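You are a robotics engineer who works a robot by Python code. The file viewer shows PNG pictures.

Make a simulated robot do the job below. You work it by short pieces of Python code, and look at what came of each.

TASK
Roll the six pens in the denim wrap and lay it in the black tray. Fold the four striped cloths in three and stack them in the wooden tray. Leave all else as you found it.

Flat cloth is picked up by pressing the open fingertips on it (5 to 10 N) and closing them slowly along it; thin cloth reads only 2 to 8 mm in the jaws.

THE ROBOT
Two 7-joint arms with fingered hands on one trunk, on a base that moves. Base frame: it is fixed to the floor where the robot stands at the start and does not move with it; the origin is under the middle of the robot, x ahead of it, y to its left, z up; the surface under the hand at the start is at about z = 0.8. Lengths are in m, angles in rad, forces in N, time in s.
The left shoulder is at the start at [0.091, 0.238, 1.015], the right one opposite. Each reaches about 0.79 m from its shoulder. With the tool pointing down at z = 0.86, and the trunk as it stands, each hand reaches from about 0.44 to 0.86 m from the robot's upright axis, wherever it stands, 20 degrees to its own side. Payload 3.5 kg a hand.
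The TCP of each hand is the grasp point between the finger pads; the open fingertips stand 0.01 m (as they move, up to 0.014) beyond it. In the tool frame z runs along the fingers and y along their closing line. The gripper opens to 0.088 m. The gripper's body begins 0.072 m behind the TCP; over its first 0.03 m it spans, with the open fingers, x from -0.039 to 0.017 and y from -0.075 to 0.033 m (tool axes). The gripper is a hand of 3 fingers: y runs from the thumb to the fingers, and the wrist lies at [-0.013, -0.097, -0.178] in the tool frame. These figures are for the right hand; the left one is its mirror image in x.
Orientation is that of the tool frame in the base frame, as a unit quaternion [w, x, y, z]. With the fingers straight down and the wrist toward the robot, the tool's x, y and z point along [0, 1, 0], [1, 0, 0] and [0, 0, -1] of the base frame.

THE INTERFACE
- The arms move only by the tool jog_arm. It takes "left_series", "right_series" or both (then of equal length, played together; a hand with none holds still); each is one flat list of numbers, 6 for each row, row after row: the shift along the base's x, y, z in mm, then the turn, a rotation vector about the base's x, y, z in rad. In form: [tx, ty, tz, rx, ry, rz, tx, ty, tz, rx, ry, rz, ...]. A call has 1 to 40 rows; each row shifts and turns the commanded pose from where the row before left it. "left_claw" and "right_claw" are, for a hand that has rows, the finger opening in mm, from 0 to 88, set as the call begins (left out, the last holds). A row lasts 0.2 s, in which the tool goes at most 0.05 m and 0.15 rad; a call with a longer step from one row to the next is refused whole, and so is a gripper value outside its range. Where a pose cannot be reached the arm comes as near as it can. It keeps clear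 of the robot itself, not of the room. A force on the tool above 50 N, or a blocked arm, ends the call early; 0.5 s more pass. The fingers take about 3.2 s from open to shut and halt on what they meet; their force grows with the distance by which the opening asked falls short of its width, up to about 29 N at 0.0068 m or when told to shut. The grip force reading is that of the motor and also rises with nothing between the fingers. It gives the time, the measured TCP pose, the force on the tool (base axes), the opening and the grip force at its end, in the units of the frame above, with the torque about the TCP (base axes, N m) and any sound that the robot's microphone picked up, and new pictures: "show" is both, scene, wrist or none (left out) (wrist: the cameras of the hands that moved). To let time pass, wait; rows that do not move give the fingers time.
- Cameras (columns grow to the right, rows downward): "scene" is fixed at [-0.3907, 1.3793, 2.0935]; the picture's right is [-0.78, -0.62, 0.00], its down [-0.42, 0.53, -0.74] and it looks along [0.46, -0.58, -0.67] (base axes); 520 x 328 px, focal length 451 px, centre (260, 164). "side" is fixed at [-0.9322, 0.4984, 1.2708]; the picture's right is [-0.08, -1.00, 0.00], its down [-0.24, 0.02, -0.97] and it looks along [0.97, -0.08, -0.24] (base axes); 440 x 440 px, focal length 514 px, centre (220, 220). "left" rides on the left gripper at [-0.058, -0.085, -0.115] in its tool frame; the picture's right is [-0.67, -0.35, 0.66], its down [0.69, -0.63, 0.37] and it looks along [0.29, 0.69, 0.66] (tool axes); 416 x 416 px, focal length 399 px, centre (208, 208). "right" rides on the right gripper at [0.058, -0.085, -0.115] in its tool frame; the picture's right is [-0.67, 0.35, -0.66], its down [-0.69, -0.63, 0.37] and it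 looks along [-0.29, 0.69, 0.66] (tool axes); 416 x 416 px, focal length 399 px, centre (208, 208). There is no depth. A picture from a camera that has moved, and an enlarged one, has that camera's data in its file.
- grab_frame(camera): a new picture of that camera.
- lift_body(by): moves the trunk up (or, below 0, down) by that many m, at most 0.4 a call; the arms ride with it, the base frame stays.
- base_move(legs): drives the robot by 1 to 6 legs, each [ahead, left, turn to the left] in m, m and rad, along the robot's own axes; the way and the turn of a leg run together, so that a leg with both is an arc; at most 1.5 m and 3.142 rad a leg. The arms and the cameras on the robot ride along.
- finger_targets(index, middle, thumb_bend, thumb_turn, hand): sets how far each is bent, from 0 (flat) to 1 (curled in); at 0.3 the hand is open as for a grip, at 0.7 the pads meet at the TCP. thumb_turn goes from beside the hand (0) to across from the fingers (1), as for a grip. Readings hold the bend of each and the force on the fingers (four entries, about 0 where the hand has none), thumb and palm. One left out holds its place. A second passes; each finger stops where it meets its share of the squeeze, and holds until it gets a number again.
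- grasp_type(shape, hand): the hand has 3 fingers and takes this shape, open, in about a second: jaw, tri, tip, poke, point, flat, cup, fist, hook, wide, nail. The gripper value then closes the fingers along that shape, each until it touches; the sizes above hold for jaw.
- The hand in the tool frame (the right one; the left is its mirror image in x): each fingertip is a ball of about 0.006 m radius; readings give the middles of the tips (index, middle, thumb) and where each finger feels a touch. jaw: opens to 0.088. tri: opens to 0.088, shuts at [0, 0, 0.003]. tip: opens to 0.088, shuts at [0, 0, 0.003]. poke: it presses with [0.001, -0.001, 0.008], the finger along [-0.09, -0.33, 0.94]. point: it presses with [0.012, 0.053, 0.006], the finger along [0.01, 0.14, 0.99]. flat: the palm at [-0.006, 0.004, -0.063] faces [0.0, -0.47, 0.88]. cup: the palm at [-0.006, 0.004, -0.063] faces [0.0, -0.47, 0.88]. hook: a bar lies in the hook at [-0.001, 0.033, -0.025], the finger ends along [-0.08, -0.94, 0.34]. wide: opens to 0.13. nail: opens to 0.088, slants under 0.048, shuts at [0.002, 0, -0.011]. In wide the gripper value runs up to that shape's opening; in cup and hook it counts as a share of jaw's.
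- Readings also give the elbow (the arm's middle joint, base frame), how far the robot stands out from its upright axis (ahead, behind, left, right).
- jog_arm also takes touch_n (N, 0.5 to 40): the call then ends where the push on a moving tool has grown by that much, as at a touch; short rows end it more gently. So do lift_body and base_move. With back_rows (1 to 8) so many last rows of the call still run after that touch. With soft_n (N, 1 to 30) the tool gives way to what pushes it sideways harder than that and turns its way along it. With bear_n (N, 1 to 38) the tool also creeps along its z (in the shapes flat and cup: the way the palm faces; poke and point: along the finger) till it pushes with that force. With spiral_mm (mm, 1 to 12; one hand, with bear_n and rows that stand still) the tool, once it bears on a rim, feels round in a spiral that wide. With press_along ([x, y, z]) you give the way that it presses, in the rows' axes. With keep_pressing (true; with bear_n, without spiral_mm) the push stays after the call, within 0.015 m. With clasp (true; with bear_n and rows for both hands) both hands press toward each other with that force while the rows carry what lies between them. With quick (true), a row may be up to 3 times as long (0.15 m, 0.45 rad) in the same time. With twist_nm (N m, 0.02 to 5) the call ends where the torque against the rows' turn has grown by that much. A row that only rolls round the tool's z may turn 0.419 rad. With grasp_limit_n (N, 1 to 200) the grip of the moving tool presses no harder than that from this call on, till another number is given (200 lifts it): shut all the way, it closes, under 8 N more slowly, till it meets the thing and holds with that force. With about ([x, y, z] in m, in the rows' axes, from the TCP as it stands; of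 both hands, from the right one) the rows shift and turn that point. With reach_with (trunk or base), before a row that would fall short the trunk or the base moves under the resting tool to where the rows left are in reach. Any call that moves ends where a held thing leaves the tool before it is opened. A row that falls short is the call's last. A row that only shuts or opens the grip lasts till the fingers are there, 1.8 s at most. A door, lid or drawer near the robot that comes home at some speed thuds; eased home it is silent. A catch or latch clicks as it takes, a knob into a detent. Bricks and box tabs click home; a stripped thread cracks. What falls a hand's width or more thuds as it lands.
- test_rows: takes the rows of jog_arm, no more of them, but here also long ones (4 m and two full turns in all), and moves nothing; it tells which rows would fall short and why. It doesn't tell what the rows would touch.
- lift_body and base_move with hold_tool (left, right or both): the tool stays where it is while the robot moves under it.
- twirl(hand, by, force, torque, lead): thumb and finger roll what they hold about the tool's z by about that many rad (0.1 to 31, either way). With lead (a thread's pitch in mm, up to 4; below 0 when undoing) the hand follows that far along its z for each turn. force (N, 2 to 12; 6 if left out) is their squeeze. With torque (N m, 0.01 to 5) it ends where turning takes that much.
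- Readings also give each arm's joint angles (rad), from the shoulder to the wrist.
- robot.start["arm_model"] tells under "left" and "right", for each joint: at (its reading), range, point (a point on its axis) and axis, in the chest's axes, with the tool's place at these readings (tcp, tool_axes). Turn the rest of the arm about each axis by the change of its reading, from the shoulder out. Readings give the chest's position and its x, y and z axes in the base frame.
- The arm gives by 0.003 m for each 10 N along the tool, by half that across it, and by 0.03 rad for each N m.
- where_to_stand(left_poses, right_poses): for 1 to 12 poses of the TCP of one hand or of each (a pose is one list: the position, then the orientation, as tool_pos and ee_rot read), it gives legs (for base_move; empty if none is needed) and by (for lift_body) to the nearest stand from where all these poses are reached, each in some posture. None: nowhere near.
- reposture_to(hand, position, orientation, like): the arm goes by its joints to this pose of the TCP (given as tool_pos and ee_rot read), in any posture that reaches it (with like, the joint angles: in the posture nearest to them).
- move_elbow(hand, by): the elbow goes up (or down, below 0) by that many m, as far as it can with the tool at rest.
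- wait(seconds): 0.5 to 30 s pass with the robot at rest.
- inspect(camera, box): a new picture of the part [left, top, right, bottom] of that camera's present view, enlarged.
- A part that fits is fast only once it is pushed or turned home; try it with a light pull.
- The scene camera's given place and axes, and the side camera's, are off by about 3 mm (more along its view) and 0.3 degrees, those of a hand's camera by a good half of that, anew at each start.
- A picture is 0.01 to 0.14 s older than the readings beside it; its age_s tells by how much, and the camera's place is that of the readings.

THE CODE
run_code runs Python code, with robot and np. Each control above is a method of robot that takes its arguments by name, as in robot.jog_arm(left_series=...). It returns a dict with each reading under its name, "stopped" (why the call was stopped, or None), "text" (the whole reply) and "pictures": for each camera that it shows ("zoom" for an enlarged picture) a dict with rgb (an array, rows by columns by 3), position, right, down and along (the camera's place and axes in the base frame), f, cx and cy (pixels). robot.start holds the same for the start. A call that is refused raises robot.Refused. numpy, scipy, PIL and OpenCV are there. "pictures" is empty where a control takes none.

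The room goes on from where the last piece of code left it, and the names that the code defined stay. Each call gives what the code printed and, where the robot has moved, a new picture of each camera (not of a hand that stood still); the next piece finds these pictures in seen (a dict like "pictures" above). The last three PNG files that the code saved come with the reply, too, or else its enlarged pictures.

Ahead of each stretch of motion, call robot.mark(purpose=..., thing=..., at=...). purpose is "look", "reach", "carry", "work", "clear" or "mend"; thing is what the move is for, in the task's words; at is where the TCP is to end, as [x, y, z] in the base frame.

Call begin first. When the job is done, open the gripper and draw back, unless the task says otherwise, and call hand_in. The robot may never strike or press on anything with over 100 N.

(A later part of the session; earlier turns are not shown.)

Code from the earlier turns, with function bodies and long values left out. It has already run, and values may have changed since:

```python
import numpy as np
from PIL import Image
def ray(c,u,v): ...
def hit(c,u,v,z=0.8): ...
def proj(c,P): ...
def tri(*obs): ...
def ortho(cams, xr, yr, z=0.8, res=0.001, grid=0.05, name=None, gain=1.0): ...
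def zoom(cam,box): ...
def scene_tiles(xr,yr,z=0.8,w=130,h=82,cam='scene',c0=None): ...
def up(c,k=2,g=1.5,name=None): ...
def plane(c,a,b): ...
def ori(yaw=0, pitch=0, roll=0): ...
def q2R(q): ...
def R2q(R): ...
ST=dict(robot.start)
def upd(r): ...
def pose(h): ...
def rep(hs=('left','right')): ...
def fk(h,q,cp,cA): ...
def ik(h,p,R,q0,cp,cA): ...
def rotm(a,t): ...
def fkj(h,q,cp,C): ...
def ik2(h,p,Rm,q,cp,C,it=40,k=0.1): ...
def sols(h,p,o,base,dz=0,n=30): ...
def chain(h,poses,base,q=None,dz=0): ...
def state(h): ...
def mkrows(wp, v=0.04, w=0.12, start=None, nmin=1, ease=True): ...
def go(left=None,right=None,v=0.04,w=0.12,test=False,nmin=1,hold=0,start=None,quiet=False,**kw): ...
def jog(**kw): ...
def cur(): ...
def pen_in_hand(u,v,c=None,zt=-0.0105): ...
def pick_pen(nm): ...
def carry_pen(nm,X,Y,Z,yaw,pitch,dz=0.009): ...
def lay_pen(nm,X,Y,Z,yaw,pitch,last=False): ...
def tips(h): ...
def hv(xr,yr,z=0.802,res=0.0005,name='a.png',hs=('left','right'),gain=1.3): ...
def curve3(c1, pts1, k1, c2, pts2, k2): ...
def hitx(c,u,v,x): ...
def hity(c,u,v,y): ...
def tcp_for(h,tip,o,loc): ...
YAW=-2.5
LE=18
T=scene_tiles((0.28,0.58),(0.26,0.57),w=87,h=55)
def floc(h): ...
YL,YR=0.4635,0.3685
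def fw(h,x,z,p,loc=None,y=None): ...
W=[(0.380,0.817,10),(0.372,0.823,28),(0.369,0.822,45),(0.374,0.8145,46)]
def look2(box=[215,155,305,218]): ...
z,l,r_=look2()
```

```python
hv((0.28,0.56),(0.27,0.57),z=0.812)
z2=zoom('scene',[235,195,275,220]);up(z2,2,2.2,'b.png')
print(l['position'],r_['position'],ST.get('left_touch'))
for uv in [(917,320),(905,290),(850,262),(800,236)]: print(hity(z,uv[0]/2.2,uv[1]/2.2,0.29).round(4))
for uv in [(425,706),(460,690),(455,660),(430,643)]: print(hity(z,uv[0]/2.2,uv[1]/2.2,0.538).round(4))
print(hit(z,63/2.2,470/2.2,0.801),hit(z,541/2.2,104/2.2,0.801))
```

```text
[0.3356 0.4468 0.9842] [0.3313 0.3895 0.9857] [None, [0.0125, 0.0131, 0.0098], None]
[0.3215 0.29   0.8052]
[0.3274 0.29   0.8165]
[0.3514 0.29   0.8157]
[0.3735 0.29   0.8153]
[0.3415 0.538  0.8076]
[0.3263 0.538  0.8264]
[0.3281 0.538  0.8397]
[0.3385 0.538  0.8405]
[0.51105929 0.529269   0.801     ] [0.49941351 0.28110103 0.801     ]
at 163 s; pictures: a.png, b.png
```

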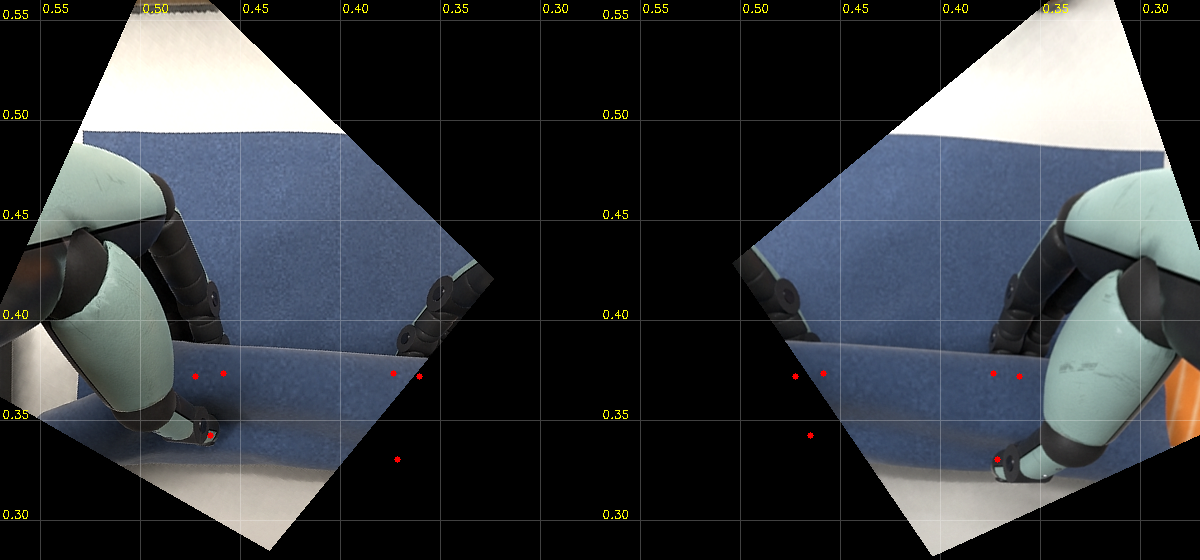

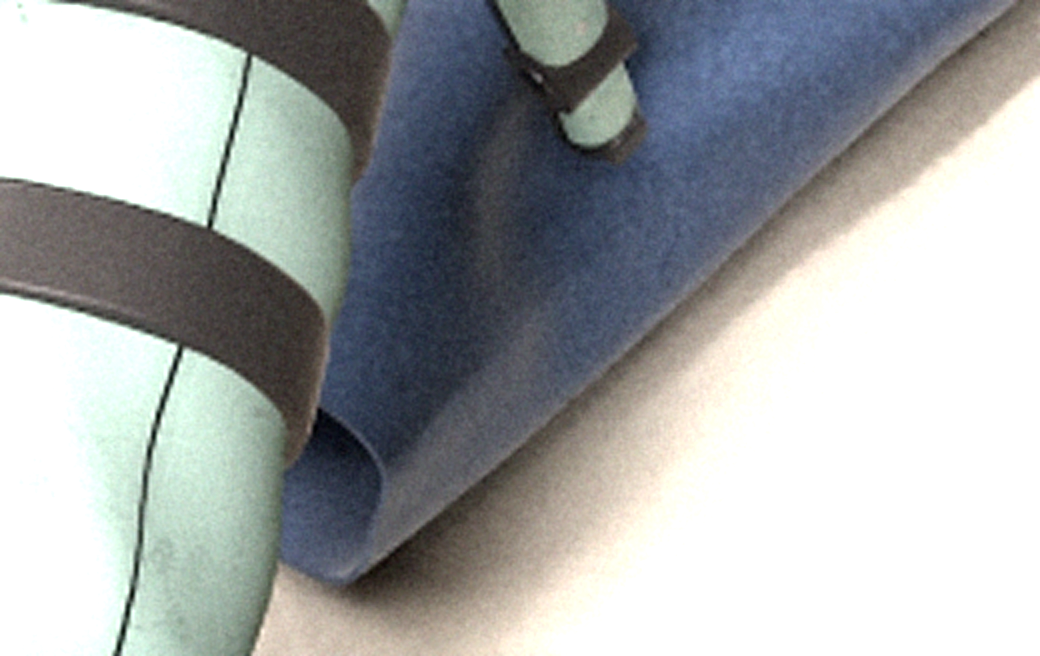

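```python
FL=np.array([0,0.0165,0.003])
W=[(0.377,0.820,33),(0.379,0.814,44),(0.376,0.813,48)]
go(left=[fw('left',*w,loc=FL) for w in W],right=[fw('right',*w,loc=FL) for w in W],v=0.006,w=0.06,left_claw=20,right_claw=20,grasp_limit_n=6)
print(tips('left').round(4),tips('right').round(4),ST.get('left_touch'),ST.get('right_touch'))
z,l,r_=look2()
```

```text
t 167.7 stopped: None base [-0.1945, 0.4056, 0.015] chest [-0.1216, 0.4056, 1.0134]
  left [0.3691 0.465  0.8273] ypr [ -2.7  47.8 -17.8] F [-0.1, -0.9, 1.8] w 0.0189 g 0.0 ff [0.1, 0.1, 0.0, 0.0, 0.0, 0.1] elb [0.219, 0.721, 0.958] q [1.553, 0.656, -0.862, 1.286, 2.293, -2.135, 1.808]
  right [0.3651 0.3685 0.829 ] ypr [-2.2 47.9 18.4] F [0.9, -0.6, 5.3] w 0.0137 g 1.1 ff [0.6, 3.2, 0.0, 0.1, 0.0, 0.1] elb [0.227, 0.084, 1.054] q [1.895, 0.824, -1.499, 1.375, -1.58, 1.546, -2.445]
[[0.3791 0.4589 0.8144]
 [0.3751 0.4729 0.8127]
 [0.3557 0.4646 0.8377]] [[0.3727 0.3734 0.8191]
 [0.3675 0.3599 0.8205]
 [0.356  0.3696 0.8364]] [None, [0.0125, 0.0131, 0.0098], None] [[0.0009, 0.0167, 0.0077], [-0.0107, 0.0168, 0.0032], None]
at 169 s; pictures: scene, right, left, side, b.png, c.png
```

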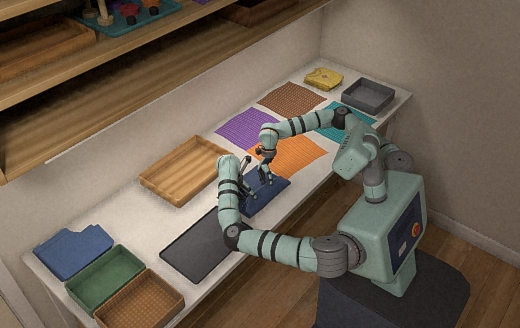

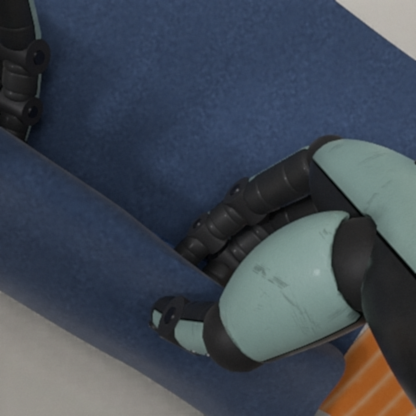

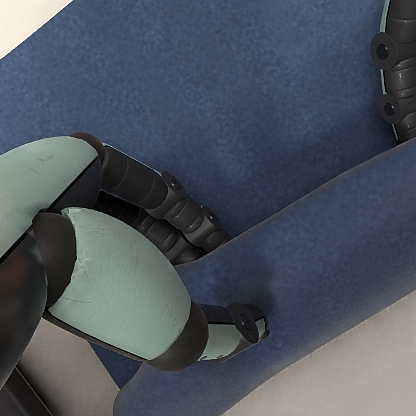

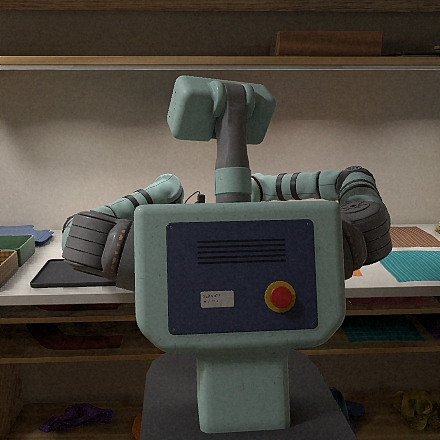

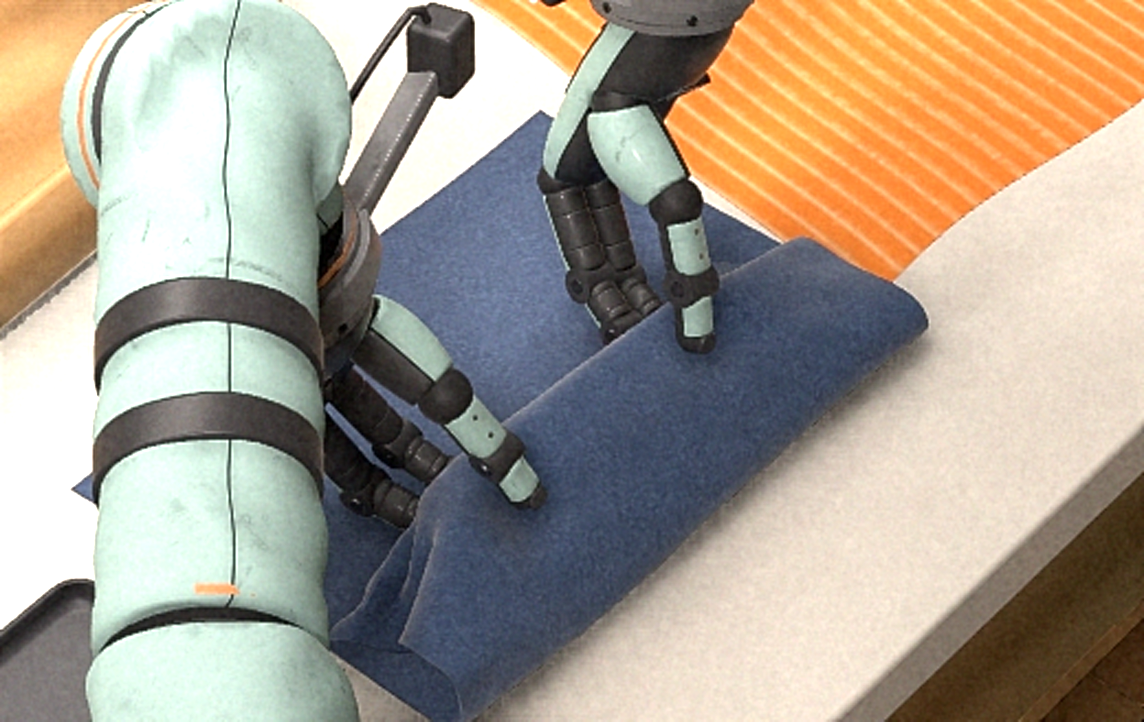

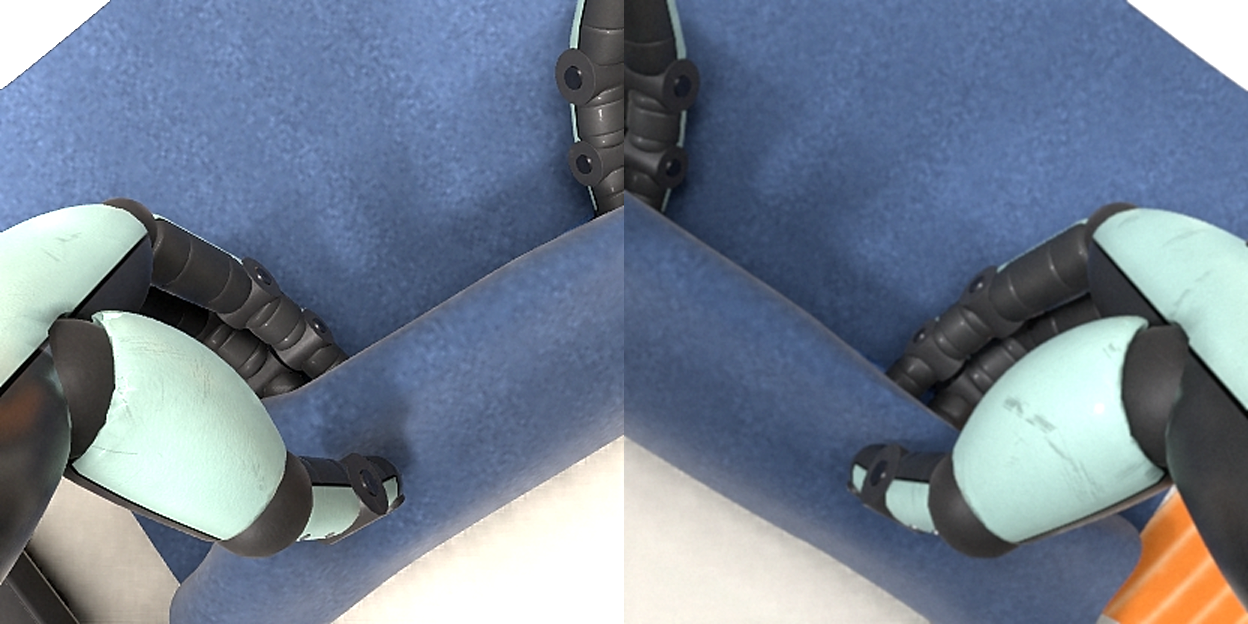

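```python
z2=zoom('scene',[232,188,280,220]);up(z2,2.2,2.2,'b.png')
a=zoom('left',[100,200,316,416]);b=zoom('right',[100,200,316,416])
Image.fromarray(np.hstack([up(a,1.5,2.4),up(b,1.5,2.4)])).save('c.png')
hv((0.28,0.56),(0.27,0.57),z=0.815,gain=1.8)
```

```text
at 169 s; pictures: b.png, c.png, a.png
```

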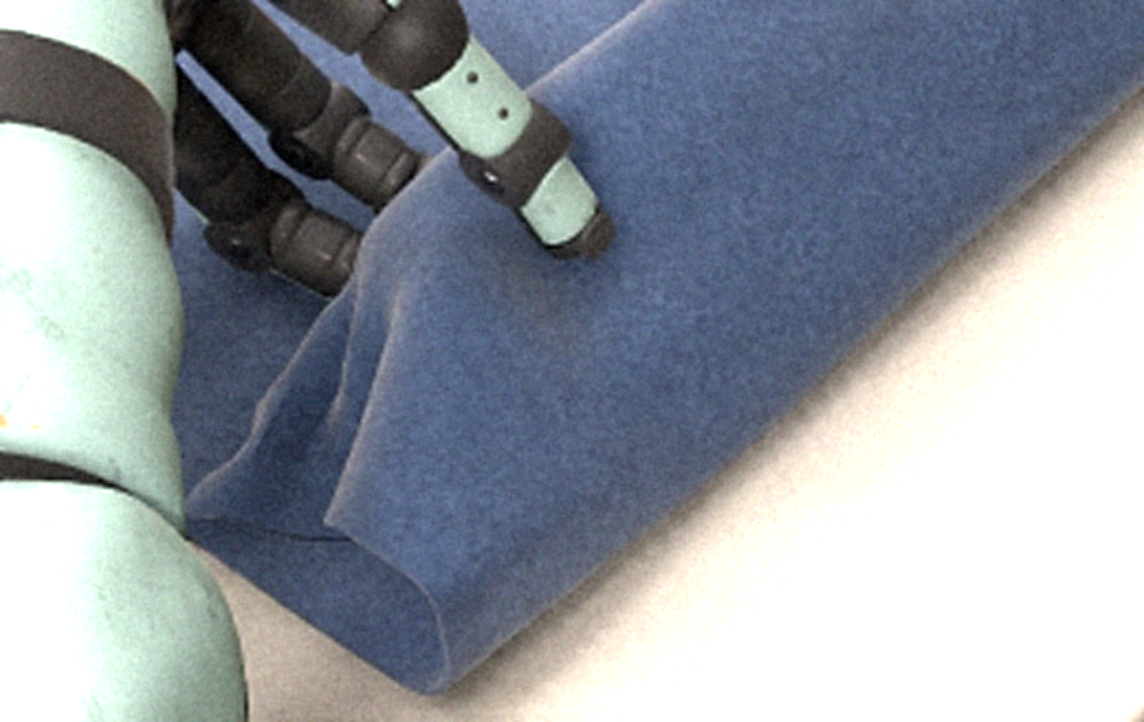

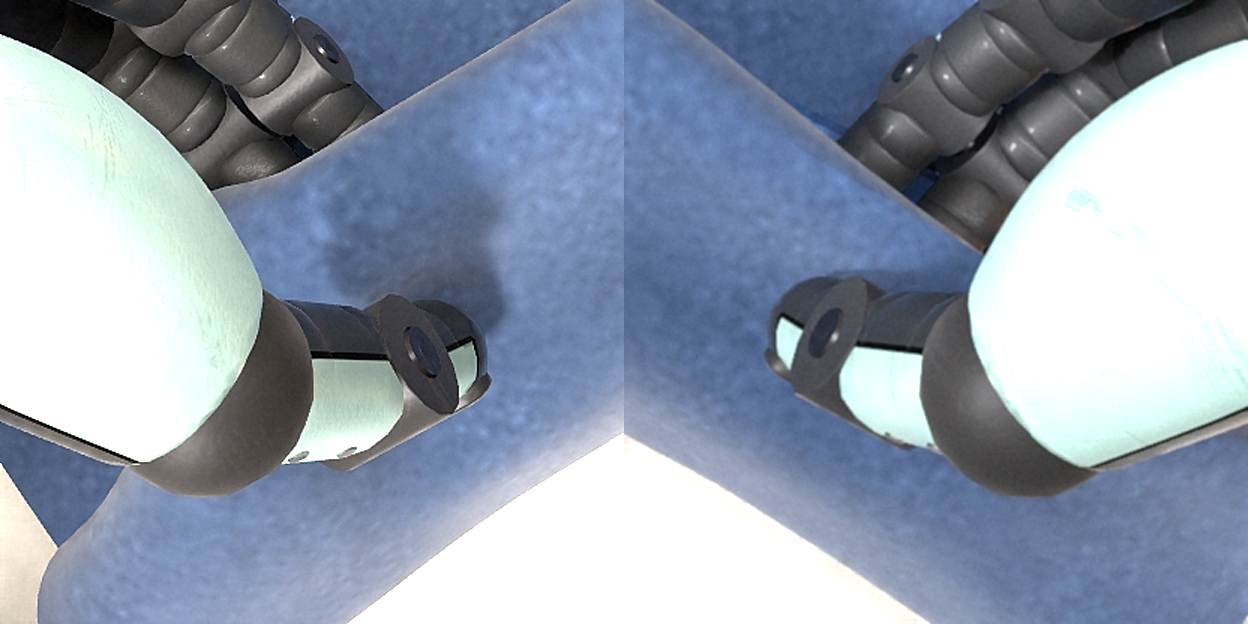

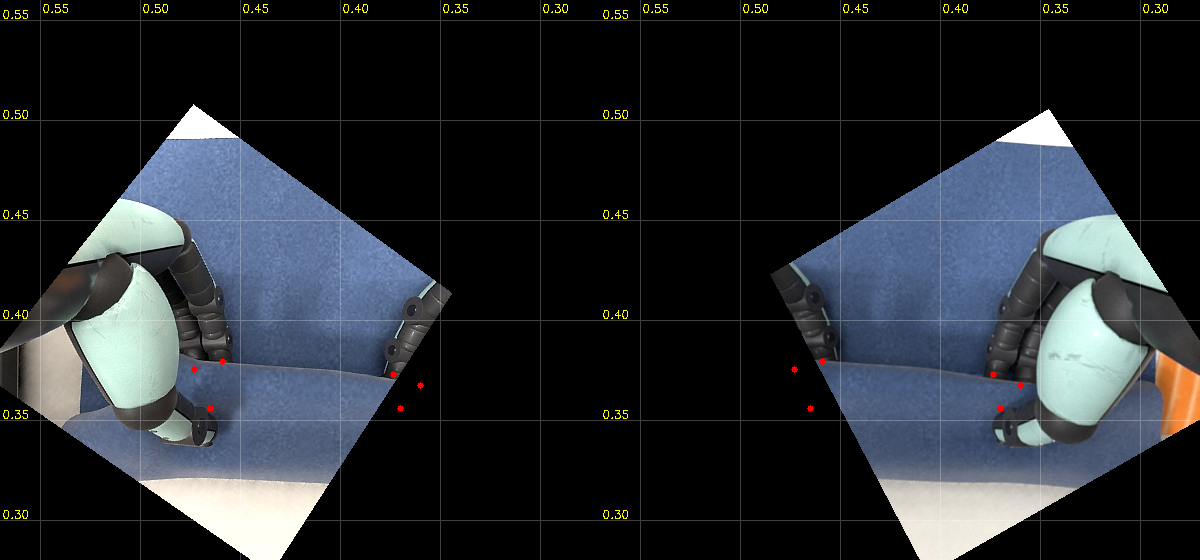

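```python
robot.mark(purpose='clear',thing='denim wrap with the pens',at=[0.41,0.465,0.85])
sl,sr=state('left'),state('right')
go(left=[sl+[0.003,0,0.005,0,0,0],sl+[0.012,0,0.008,0,-4,0]],right=[sr+[0.002,0,0.005,0,0,0],sr+[0.014,0,0.007,0,-4,0]],v=0.006,quiet=True)
robot.mark(purpose='reach',thing='denim wrap, far edge',at=[0.475,0.49,0.812])
go(left=[(0.395,0.466,0.848,YAW,36,-16),(0.44,0.485,0.86,-4,12,-5),(0.474,0.49,0.84,-5,0,0)],right=[(0.392,0.367,0.849,YAW,36,16),(0.435,0.333,0.86,0,12,5),(0.470,0.325,0.84,1,0,0)],v=0.02,w=0.1,left_claw=32,right_claw=32,grasp_limit_n=200)
print(tips('left').round(4),tips('right').round(4))
hv((0.30,0.58),(0.26,0.56),z=0.801,gain=1.5)
z=zoom('scene',[215,155,305,218]);up(z,2.2,1.7,'b.png')
```

```text
t 172.8 stopped: None base [-0.1945, 0.4056, 0.015] chest [-0.1213, 0.4056, 1.0136]
  left [0.4736 0.4897 0.8399] ypr [-4.8  0.   0.3] F [0.1, -2.5, -1.3] w 0.0303 g 0.1 ff [0.1, 0.0, 0.0, 0.0, 0.0, 0.0] elb [0.211, 0.733, 0.939] q [1.475, 0.667, -0.792, 1.55, 1.312, -1.808, 1.457]
  right [0.4698 0.3248 0.8402] ypr [1.3 0.1 0.1] F [0.4, -1.7, -0.9] w 0.0318 g 0.1 ff [0.1, 0.0, 0.0, 0.1, 0.0, 0.1] elb [0.217, 0.076, 1.095] q [2.046, 0.89, -1.689, 1.609, -2.302, 1.227, -2.135]
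[[0.495  0.4837 0.8376]
 [0.496  0.4965 0.8372]
 [0.45   0.4917 0.8367]] [[0.4918 0.3304 0.8375]
 [0.4926 0.316  0.8372]
 [0.4467 0.3249 0.8379]]
at 173 s; pictures: scene, right, left, side, a.png, b.png
```

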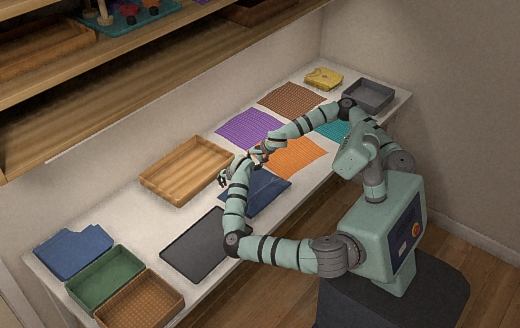

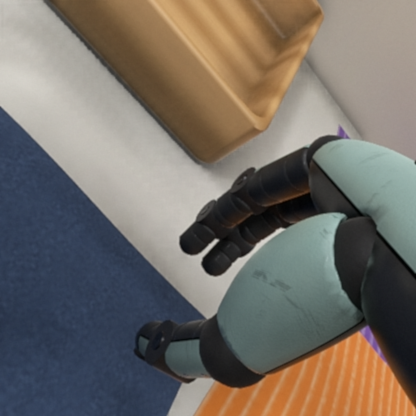

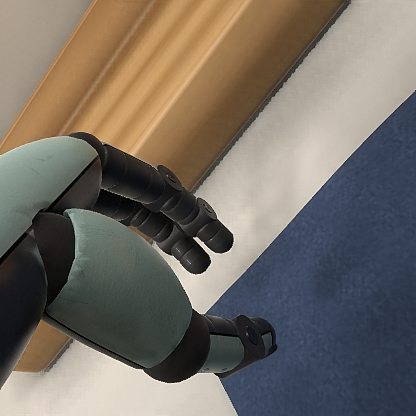

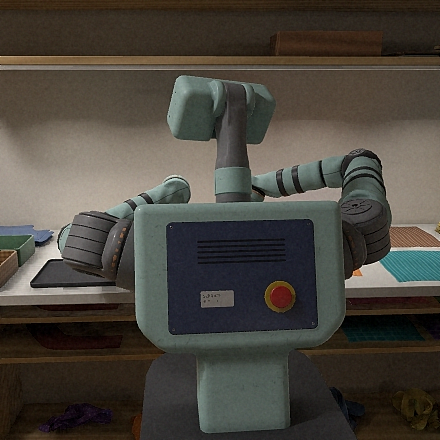

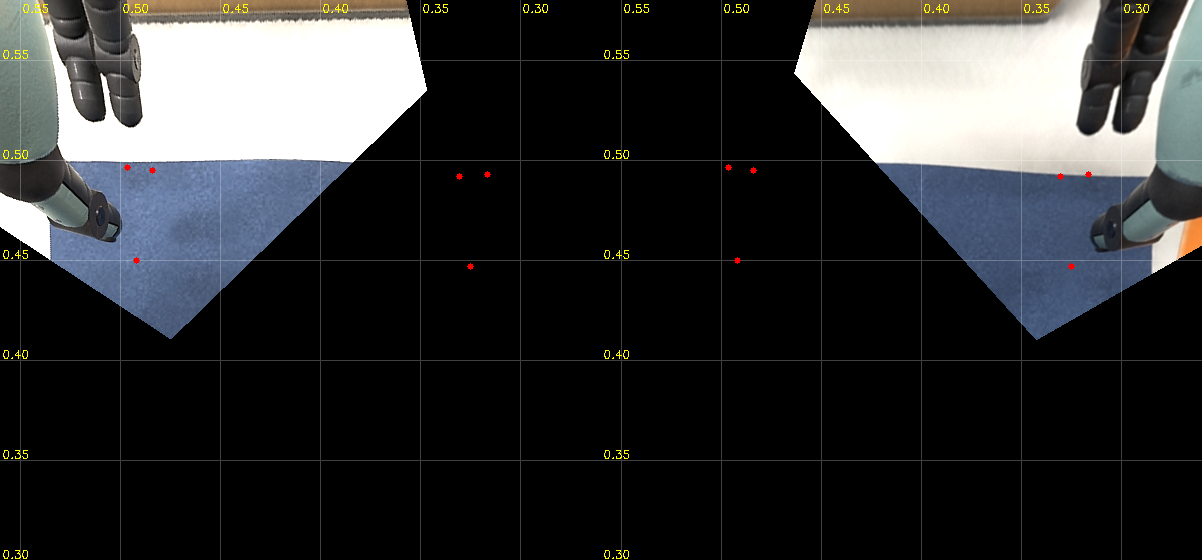

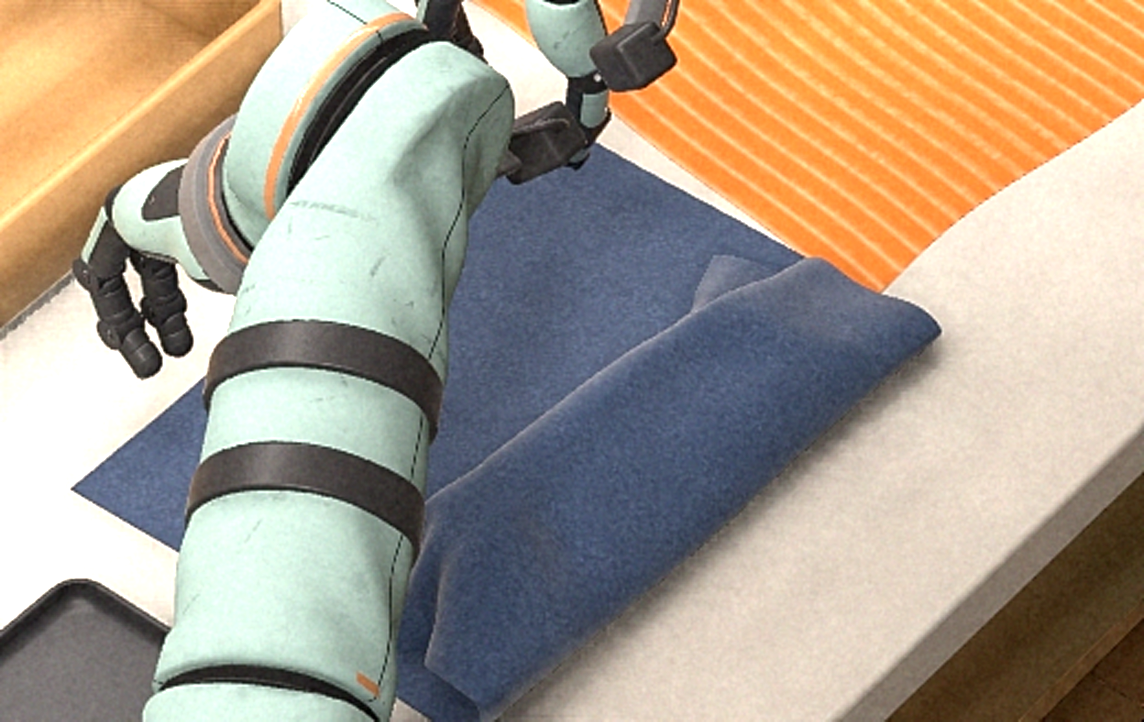

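```python
def pinch(hs=('left','right'),F=9,n=7):
    z={h+'_series':[0]*6*4 for h in hs}
    upd(robot.jog_arm(**z,bear_n=F))
    for h in hs: print(h,'pressed',tips(h).round(4).tolist(),ST[h+'_ft_force'])
    z={h+'_series':[0]*6*n for h in hs};z.update({h+'_claw':0 for h in hs})
    upd(robot.jog_arm(**z,bear_n=F))
    for h in hs: print(h,'shut',ST[h+'_fingertips'],np.round(pose(h)[0],4),ST[h+'_width'],ST[h+'_grip_force'],ST['stopped'])
def lookp():
    a=zoom('left',[130,190,340,400]);b=zoom('right',[76,190,286,400])
    Image.fromarray(np.hstack([up(a,1.4,1.7),up(b,1.4,1.7)])).save('c.png')
go(left=[(0.472,0.49,0.8128,-4,0.3,0)],right=[(0.4645,0.325,0.8118,0,0.2,0)],v=0.012,quiet=True)
robot.mark(purpose='work',thing='denim wrap, far edge',at=[0.472,0.49,0.811])
pinch();lookp()
```

```text
left pressed [[0.4932, 0.4845, 0.8095], [0.4942, 0.4972, 0.809], [0.4482, 0.4921, 0.8083]] [0.5, 0.8, 10.9]
right pressed [[0.4863, 0.3307, 0.8074], [0.4851, 0.3168, 0.8073], [0.4411, 0.3262, 0.8076]] [-0.4, -1.6, 10.6]
left shut [[-0.0048, 0.0017, 0.0035], [0.0093, -0.0001, 0.0036], [0.0012, -0.0074, 0.0037]] [0.471  0.4897 0.8123] 0.0 29.0 None
right shut [[0.0042, -0.0077, -0.0007], [-0.0096, 0.0032, 0.003], [-0.0035, 0.0, 0.0014]] [0.4638 0.3261 0.8101] 0.0 29.0 None
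at 179 s; pictures: scene, right, left, side, c.png
```

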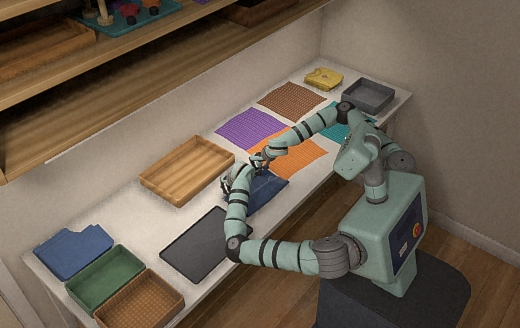

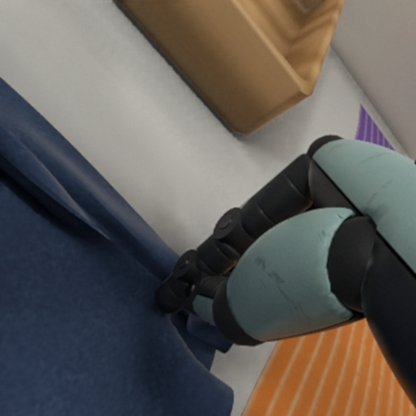

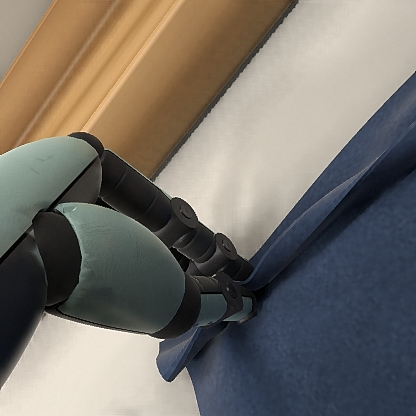

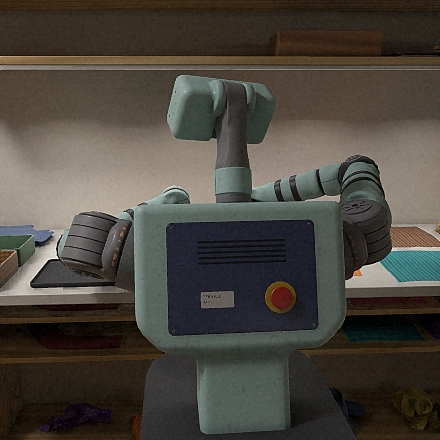

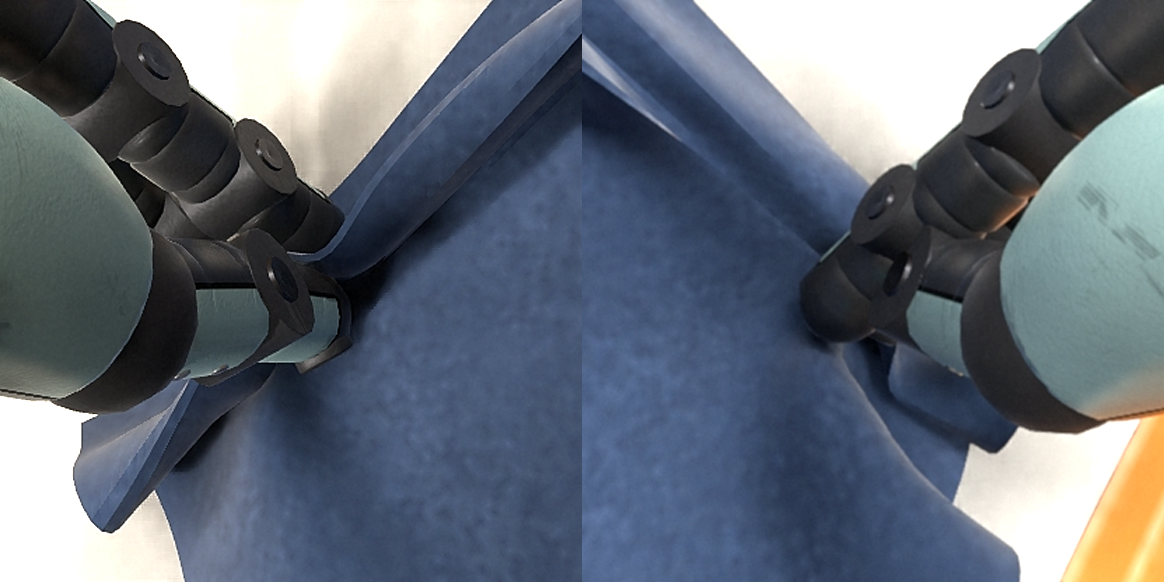

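```python
robot.mark(purpose='work',thing='denim wrap',at=[0.45,0.49,0.865])
go(left=[(0.482,0.489,0.83,-4,6,0),(0.468,0.489,0.858,-4,22,0)],right=[(0.476,0.327,0.828,0,6,0),(0.461,0.327,0.857,0,22,0)],v=0.012,w=0.08)
print(ST['left_fingertips'],ST['right_fingertips'])
z,l,r_=look2()
```

```text
t 181.7 stopped: None base [-0.1945, 0.4056, 0.015] chest [-0.1211, 0.4055, 1.0136]
  left [0.4691 0.4906 0.8515] ypr [-3.6 22.4  0.5] F [0.5, -1.6, -0.6] w 0.0 g 29.1 ff [0.0, 0.0, 0.0, 0.1, 0.1, 0.1] elb [0.231, 0.681, 0.979] q [1.658, 0.545, -0.789, 1.117, 1.744, -2.087, 1.401]
  right [0.4612 0.326  0.851 ] ypr [-0.4 22.3 -0.2] F [-0.5, -0.9, 1.2] w 0.0 g 2.5 ff [0.0, 0.1, 0.0, 0.1, 0.0, 0.0] elb [0.228, 0.116, 1.095] q [2.07, 0.754, -1.665, 1.225, -1.859, 1.473, -2.646]
[[-0.0048, 0.0017, 0.0035], [0.0093, -0.0001, 0.0036], [0.0012, -0.0074, 0.0037]] [[0.0072, -0.0005, 0.0021], [-0.01, 0.0041, 0.0058], [-0.0025, 0.0003, 0.0014]]
at 182 s; pictures: scene, right, left, side, b.png, c.png
```

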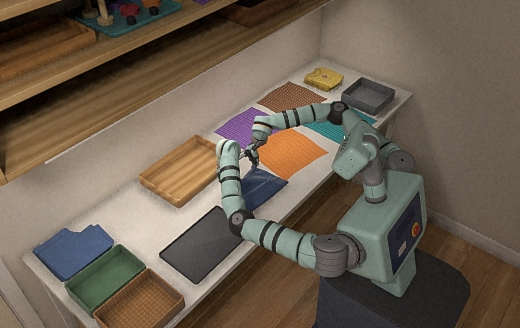

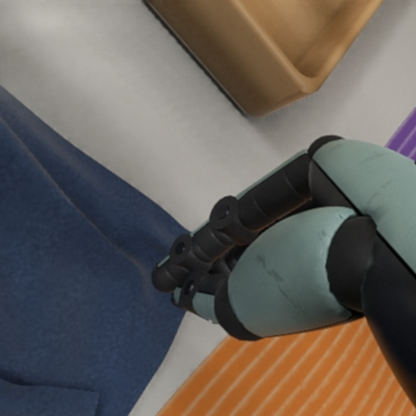

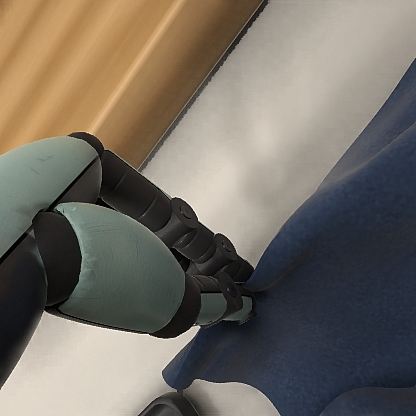

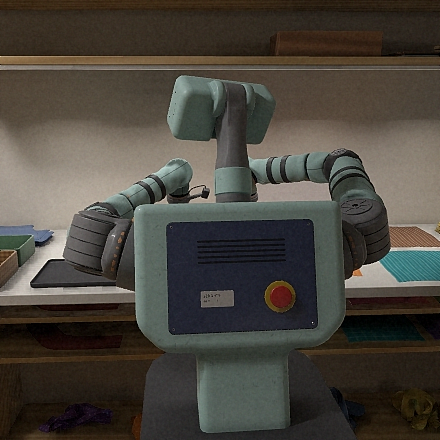

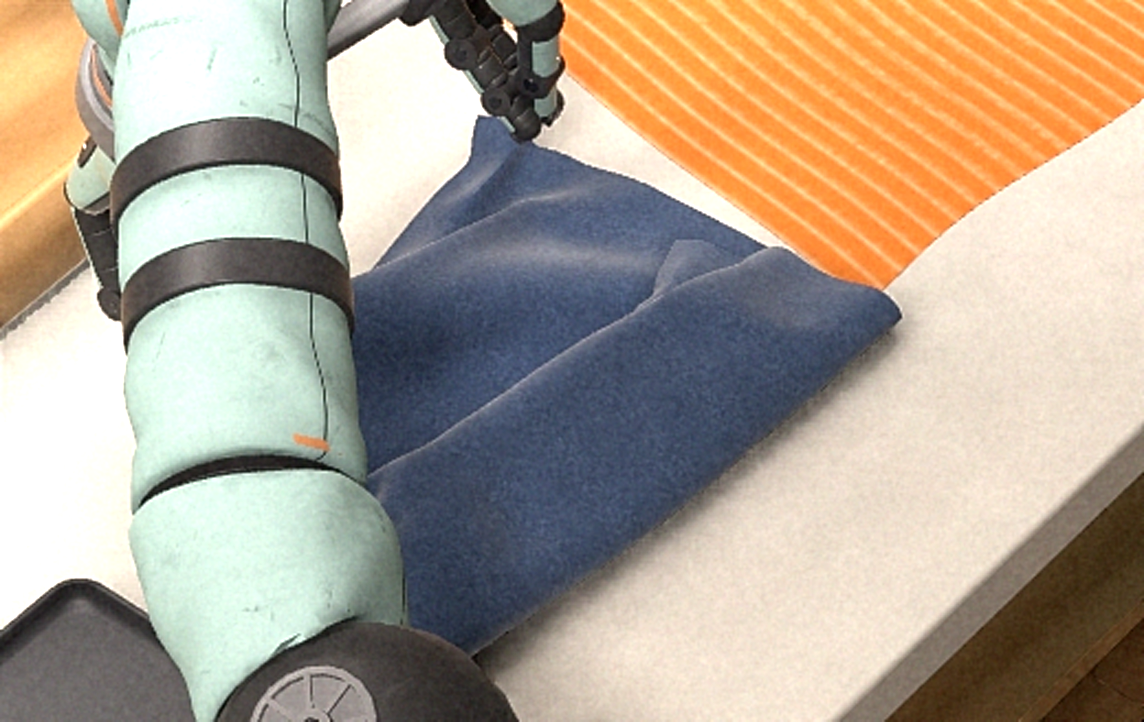

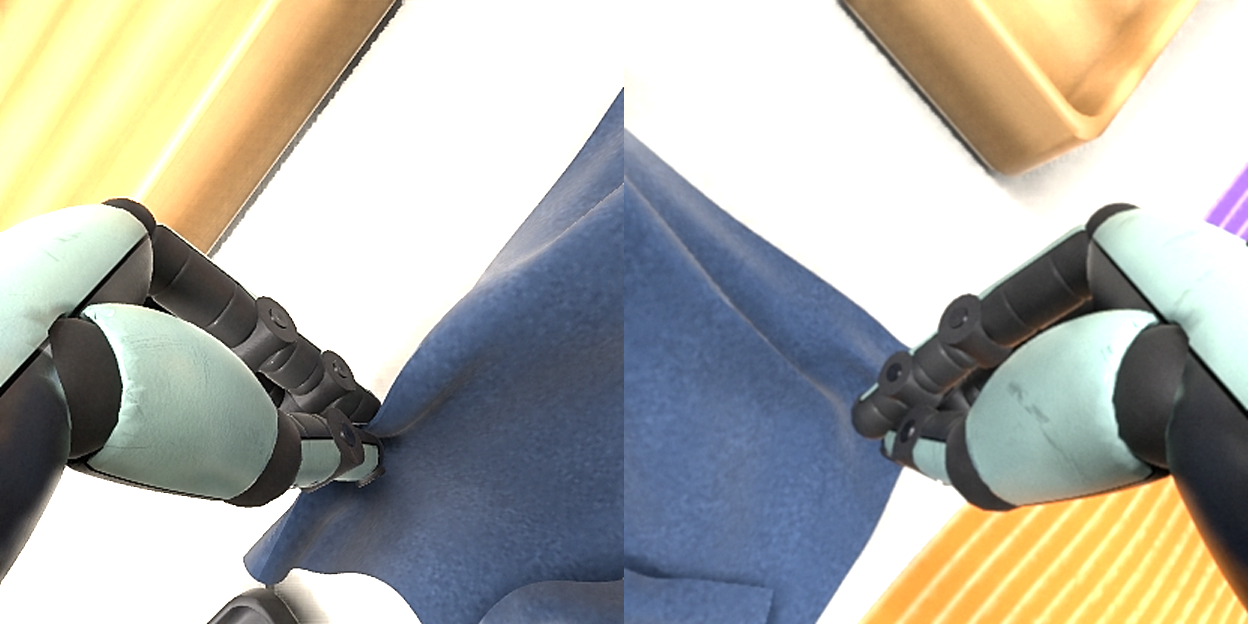

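```python
hv((0.33,0.58),(0.26,0.56),z=0.804,gain=1.6)
zz=zoom('scene',[235,158,295,196]);up(zz,2.4,1.9,'b.png')
print(hit(z,478/2.2,117/2.2,0.803),hit(z,900/2.2,317/2.2,0.806),hit(z,478/2.2,652/2.2,0.803))
```

```text
[0.51177887 0.30285806 0.803     ] [0.32668337 0.29320019 0.806     ] [0.34539585 0.50591784 0.803     ]
at 182 s; pictures: a.png, b.png
```

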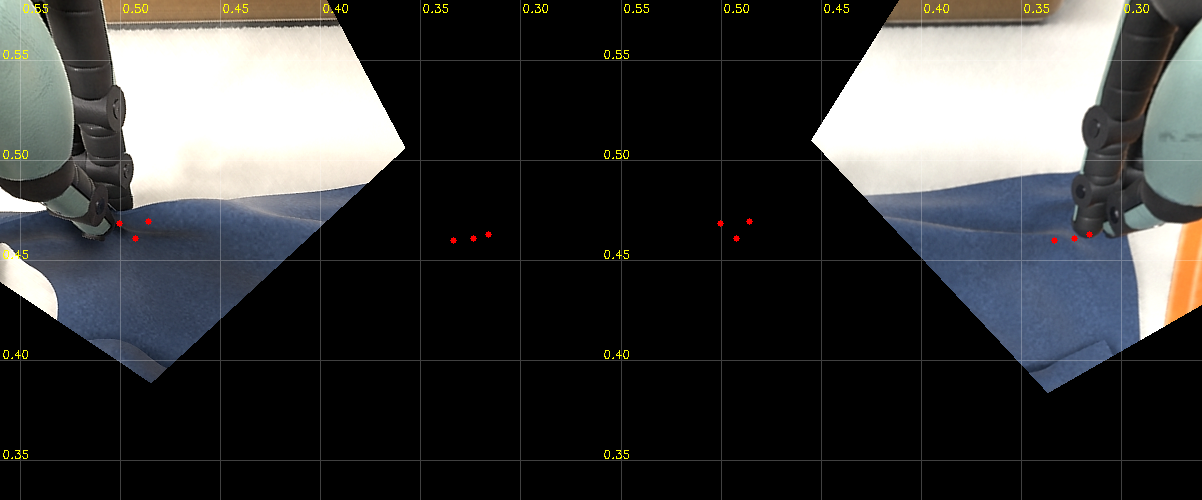

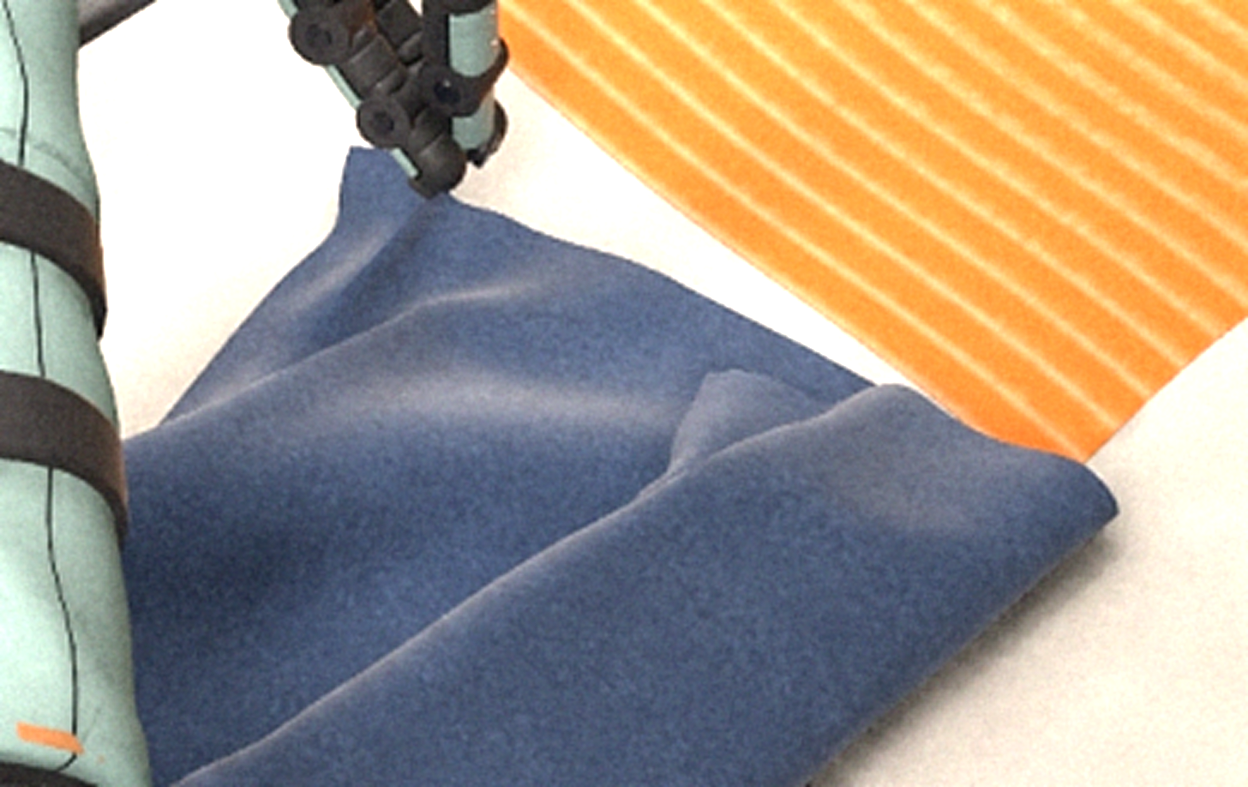

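```python
robot.mark(purpose='mend',thing='denim wrap, far edge',at=[0.461,0.332,0.81])
go(right=[(0.461,0.331,0.838,0,4,0),(0.461,0.332,0.8122,0,0,0)],nmin=8,right_claw=38,grasp_limit_n=14)
pinch(('right',),F=8,n=8);lookp()
```

```text
t 184.6 stopped: None base [-0.1945, 0.4056, 0.015] chest [-0.1212, 0.4055, 1.0136]
  right [0.4608 0.3324 0.8131] ypr [-0.2  0.3 -0. ] F [1.4, -1.5, 0.7] w 0.0385 g 0.0 ff [0.1, 0.0, 0.0, 0.0, 0.1, 0.0] elb [0.222, 0.085, 1.086] q [2.025, 0.852, -1.726, 1.628, -2.356, 1.227, -2.032]
right pressed [[0.4861, 0.3373, 0.8052], [0.4866, 0.3235, 0.8064], [0.4348, 0.3321, 0.8067]] [-0.4, -4.2, 8.1]
right shut [[0.0063, 0.001, 0.003], [-0.0095, 0.0014, 0.0042], [-0.0001, -0.0087, 0.0025]] [0.4606 0.3328 0.8104] 0.0 14.2 None
at 190 s; pictures: scene, right, side, c.png
```

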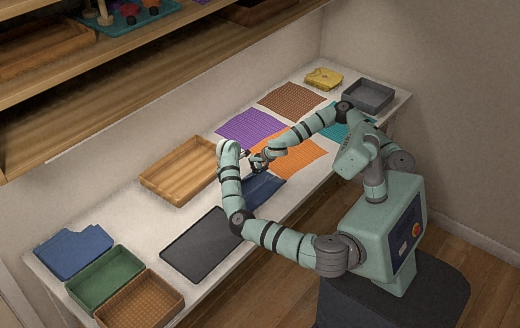

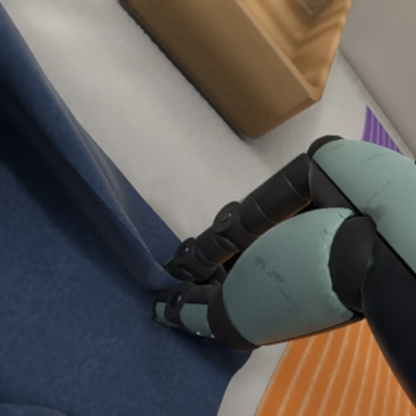

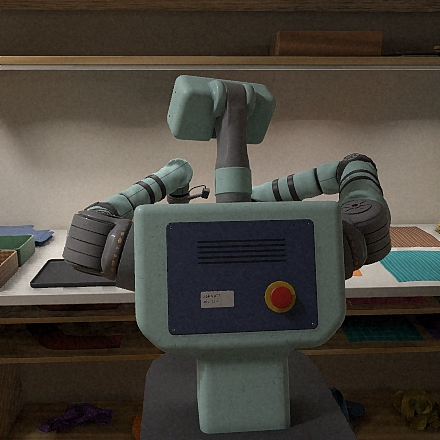

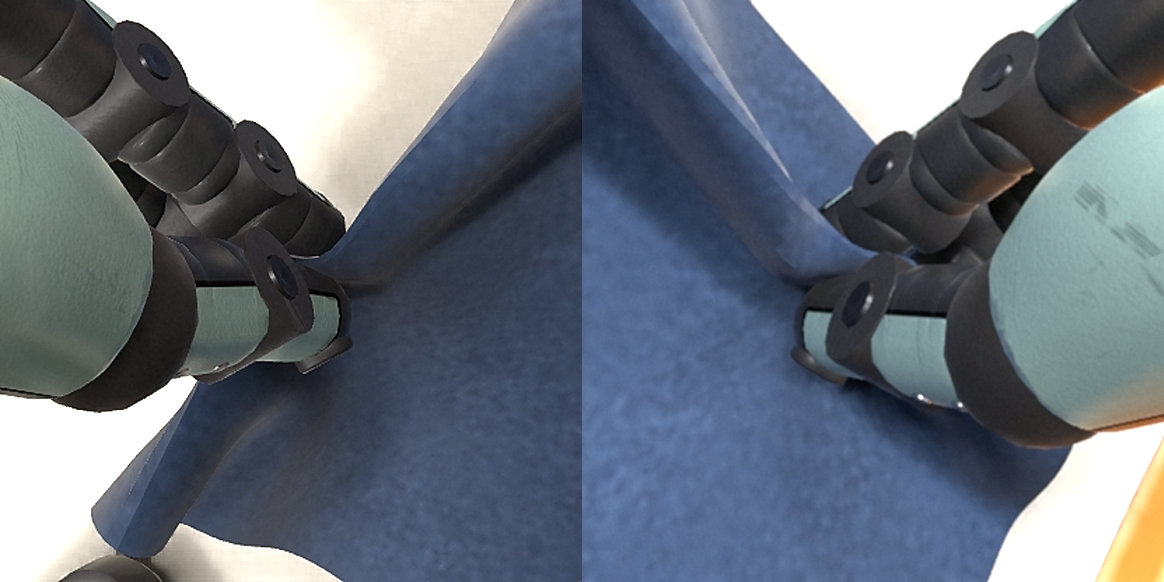

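```python
robot.mark(purpose='work',thing='denim wrap',at=[0.425,0.49,0.875])
go(left=[(0.464,0.490,0.855,-4,22,0),(0.45,0.490,0.863,-4,22,0),(0.425,0.490,0.876,-4,22,0)],right=[(0.458,0.332,0.83,0,6,0),(0.443,0.332,0.858,0,16,0),(0.418,0.332,0.874,0,22,0)],v=0.012,w=0.08)
print(ST['left_fingertips'],ST['right_fingertips'])
z,l,r_=look2()
```

```text
t 192.3 stopped: None base [-0.1945, 0.4056, 0.015] chest [-0.1213, 0.4056, 1.0136]
  left [0.4258 0.4895 0.8763] ypr [-3.8 22.   0.1] F [0.2, -0.2, -2.0] w 0.0 g 29.0 ff [0.0, 0.0, 0.0, 0.1, 0.0, 0.0] elb [0.225, 0.714, 0.989] q [1.655, 0.66, -0.826, 1.384, 1.918, -2.19, 1.634]
  right [0.4187 0.3316 0.8697] ypr [ 0.3 21.8  0.2] F [0.3, -2.1, 0.0] w 0.0 g 13.9 ff [0.1, 0.0, 0.1, 0.0, 0.0, 0.1] elb [0.215, 0.0931, 1.118] q [2.131, 0.852, -1.67, 1.468, -1.873, 1.478, -2.505]
[[-0.0048, 0.0017, 0.0035], [0.0093, -0.0001, 0.0036], [0.0012, -0.0074, 0.0037]] [[0.0063, 0.001, 0.003], [-0.0099, 0.0004, 0.0029], [-0.0001, -0.0087, 0.0025]]
at 192 s; pictures: scene, right, left, side, b.png, c.png
```

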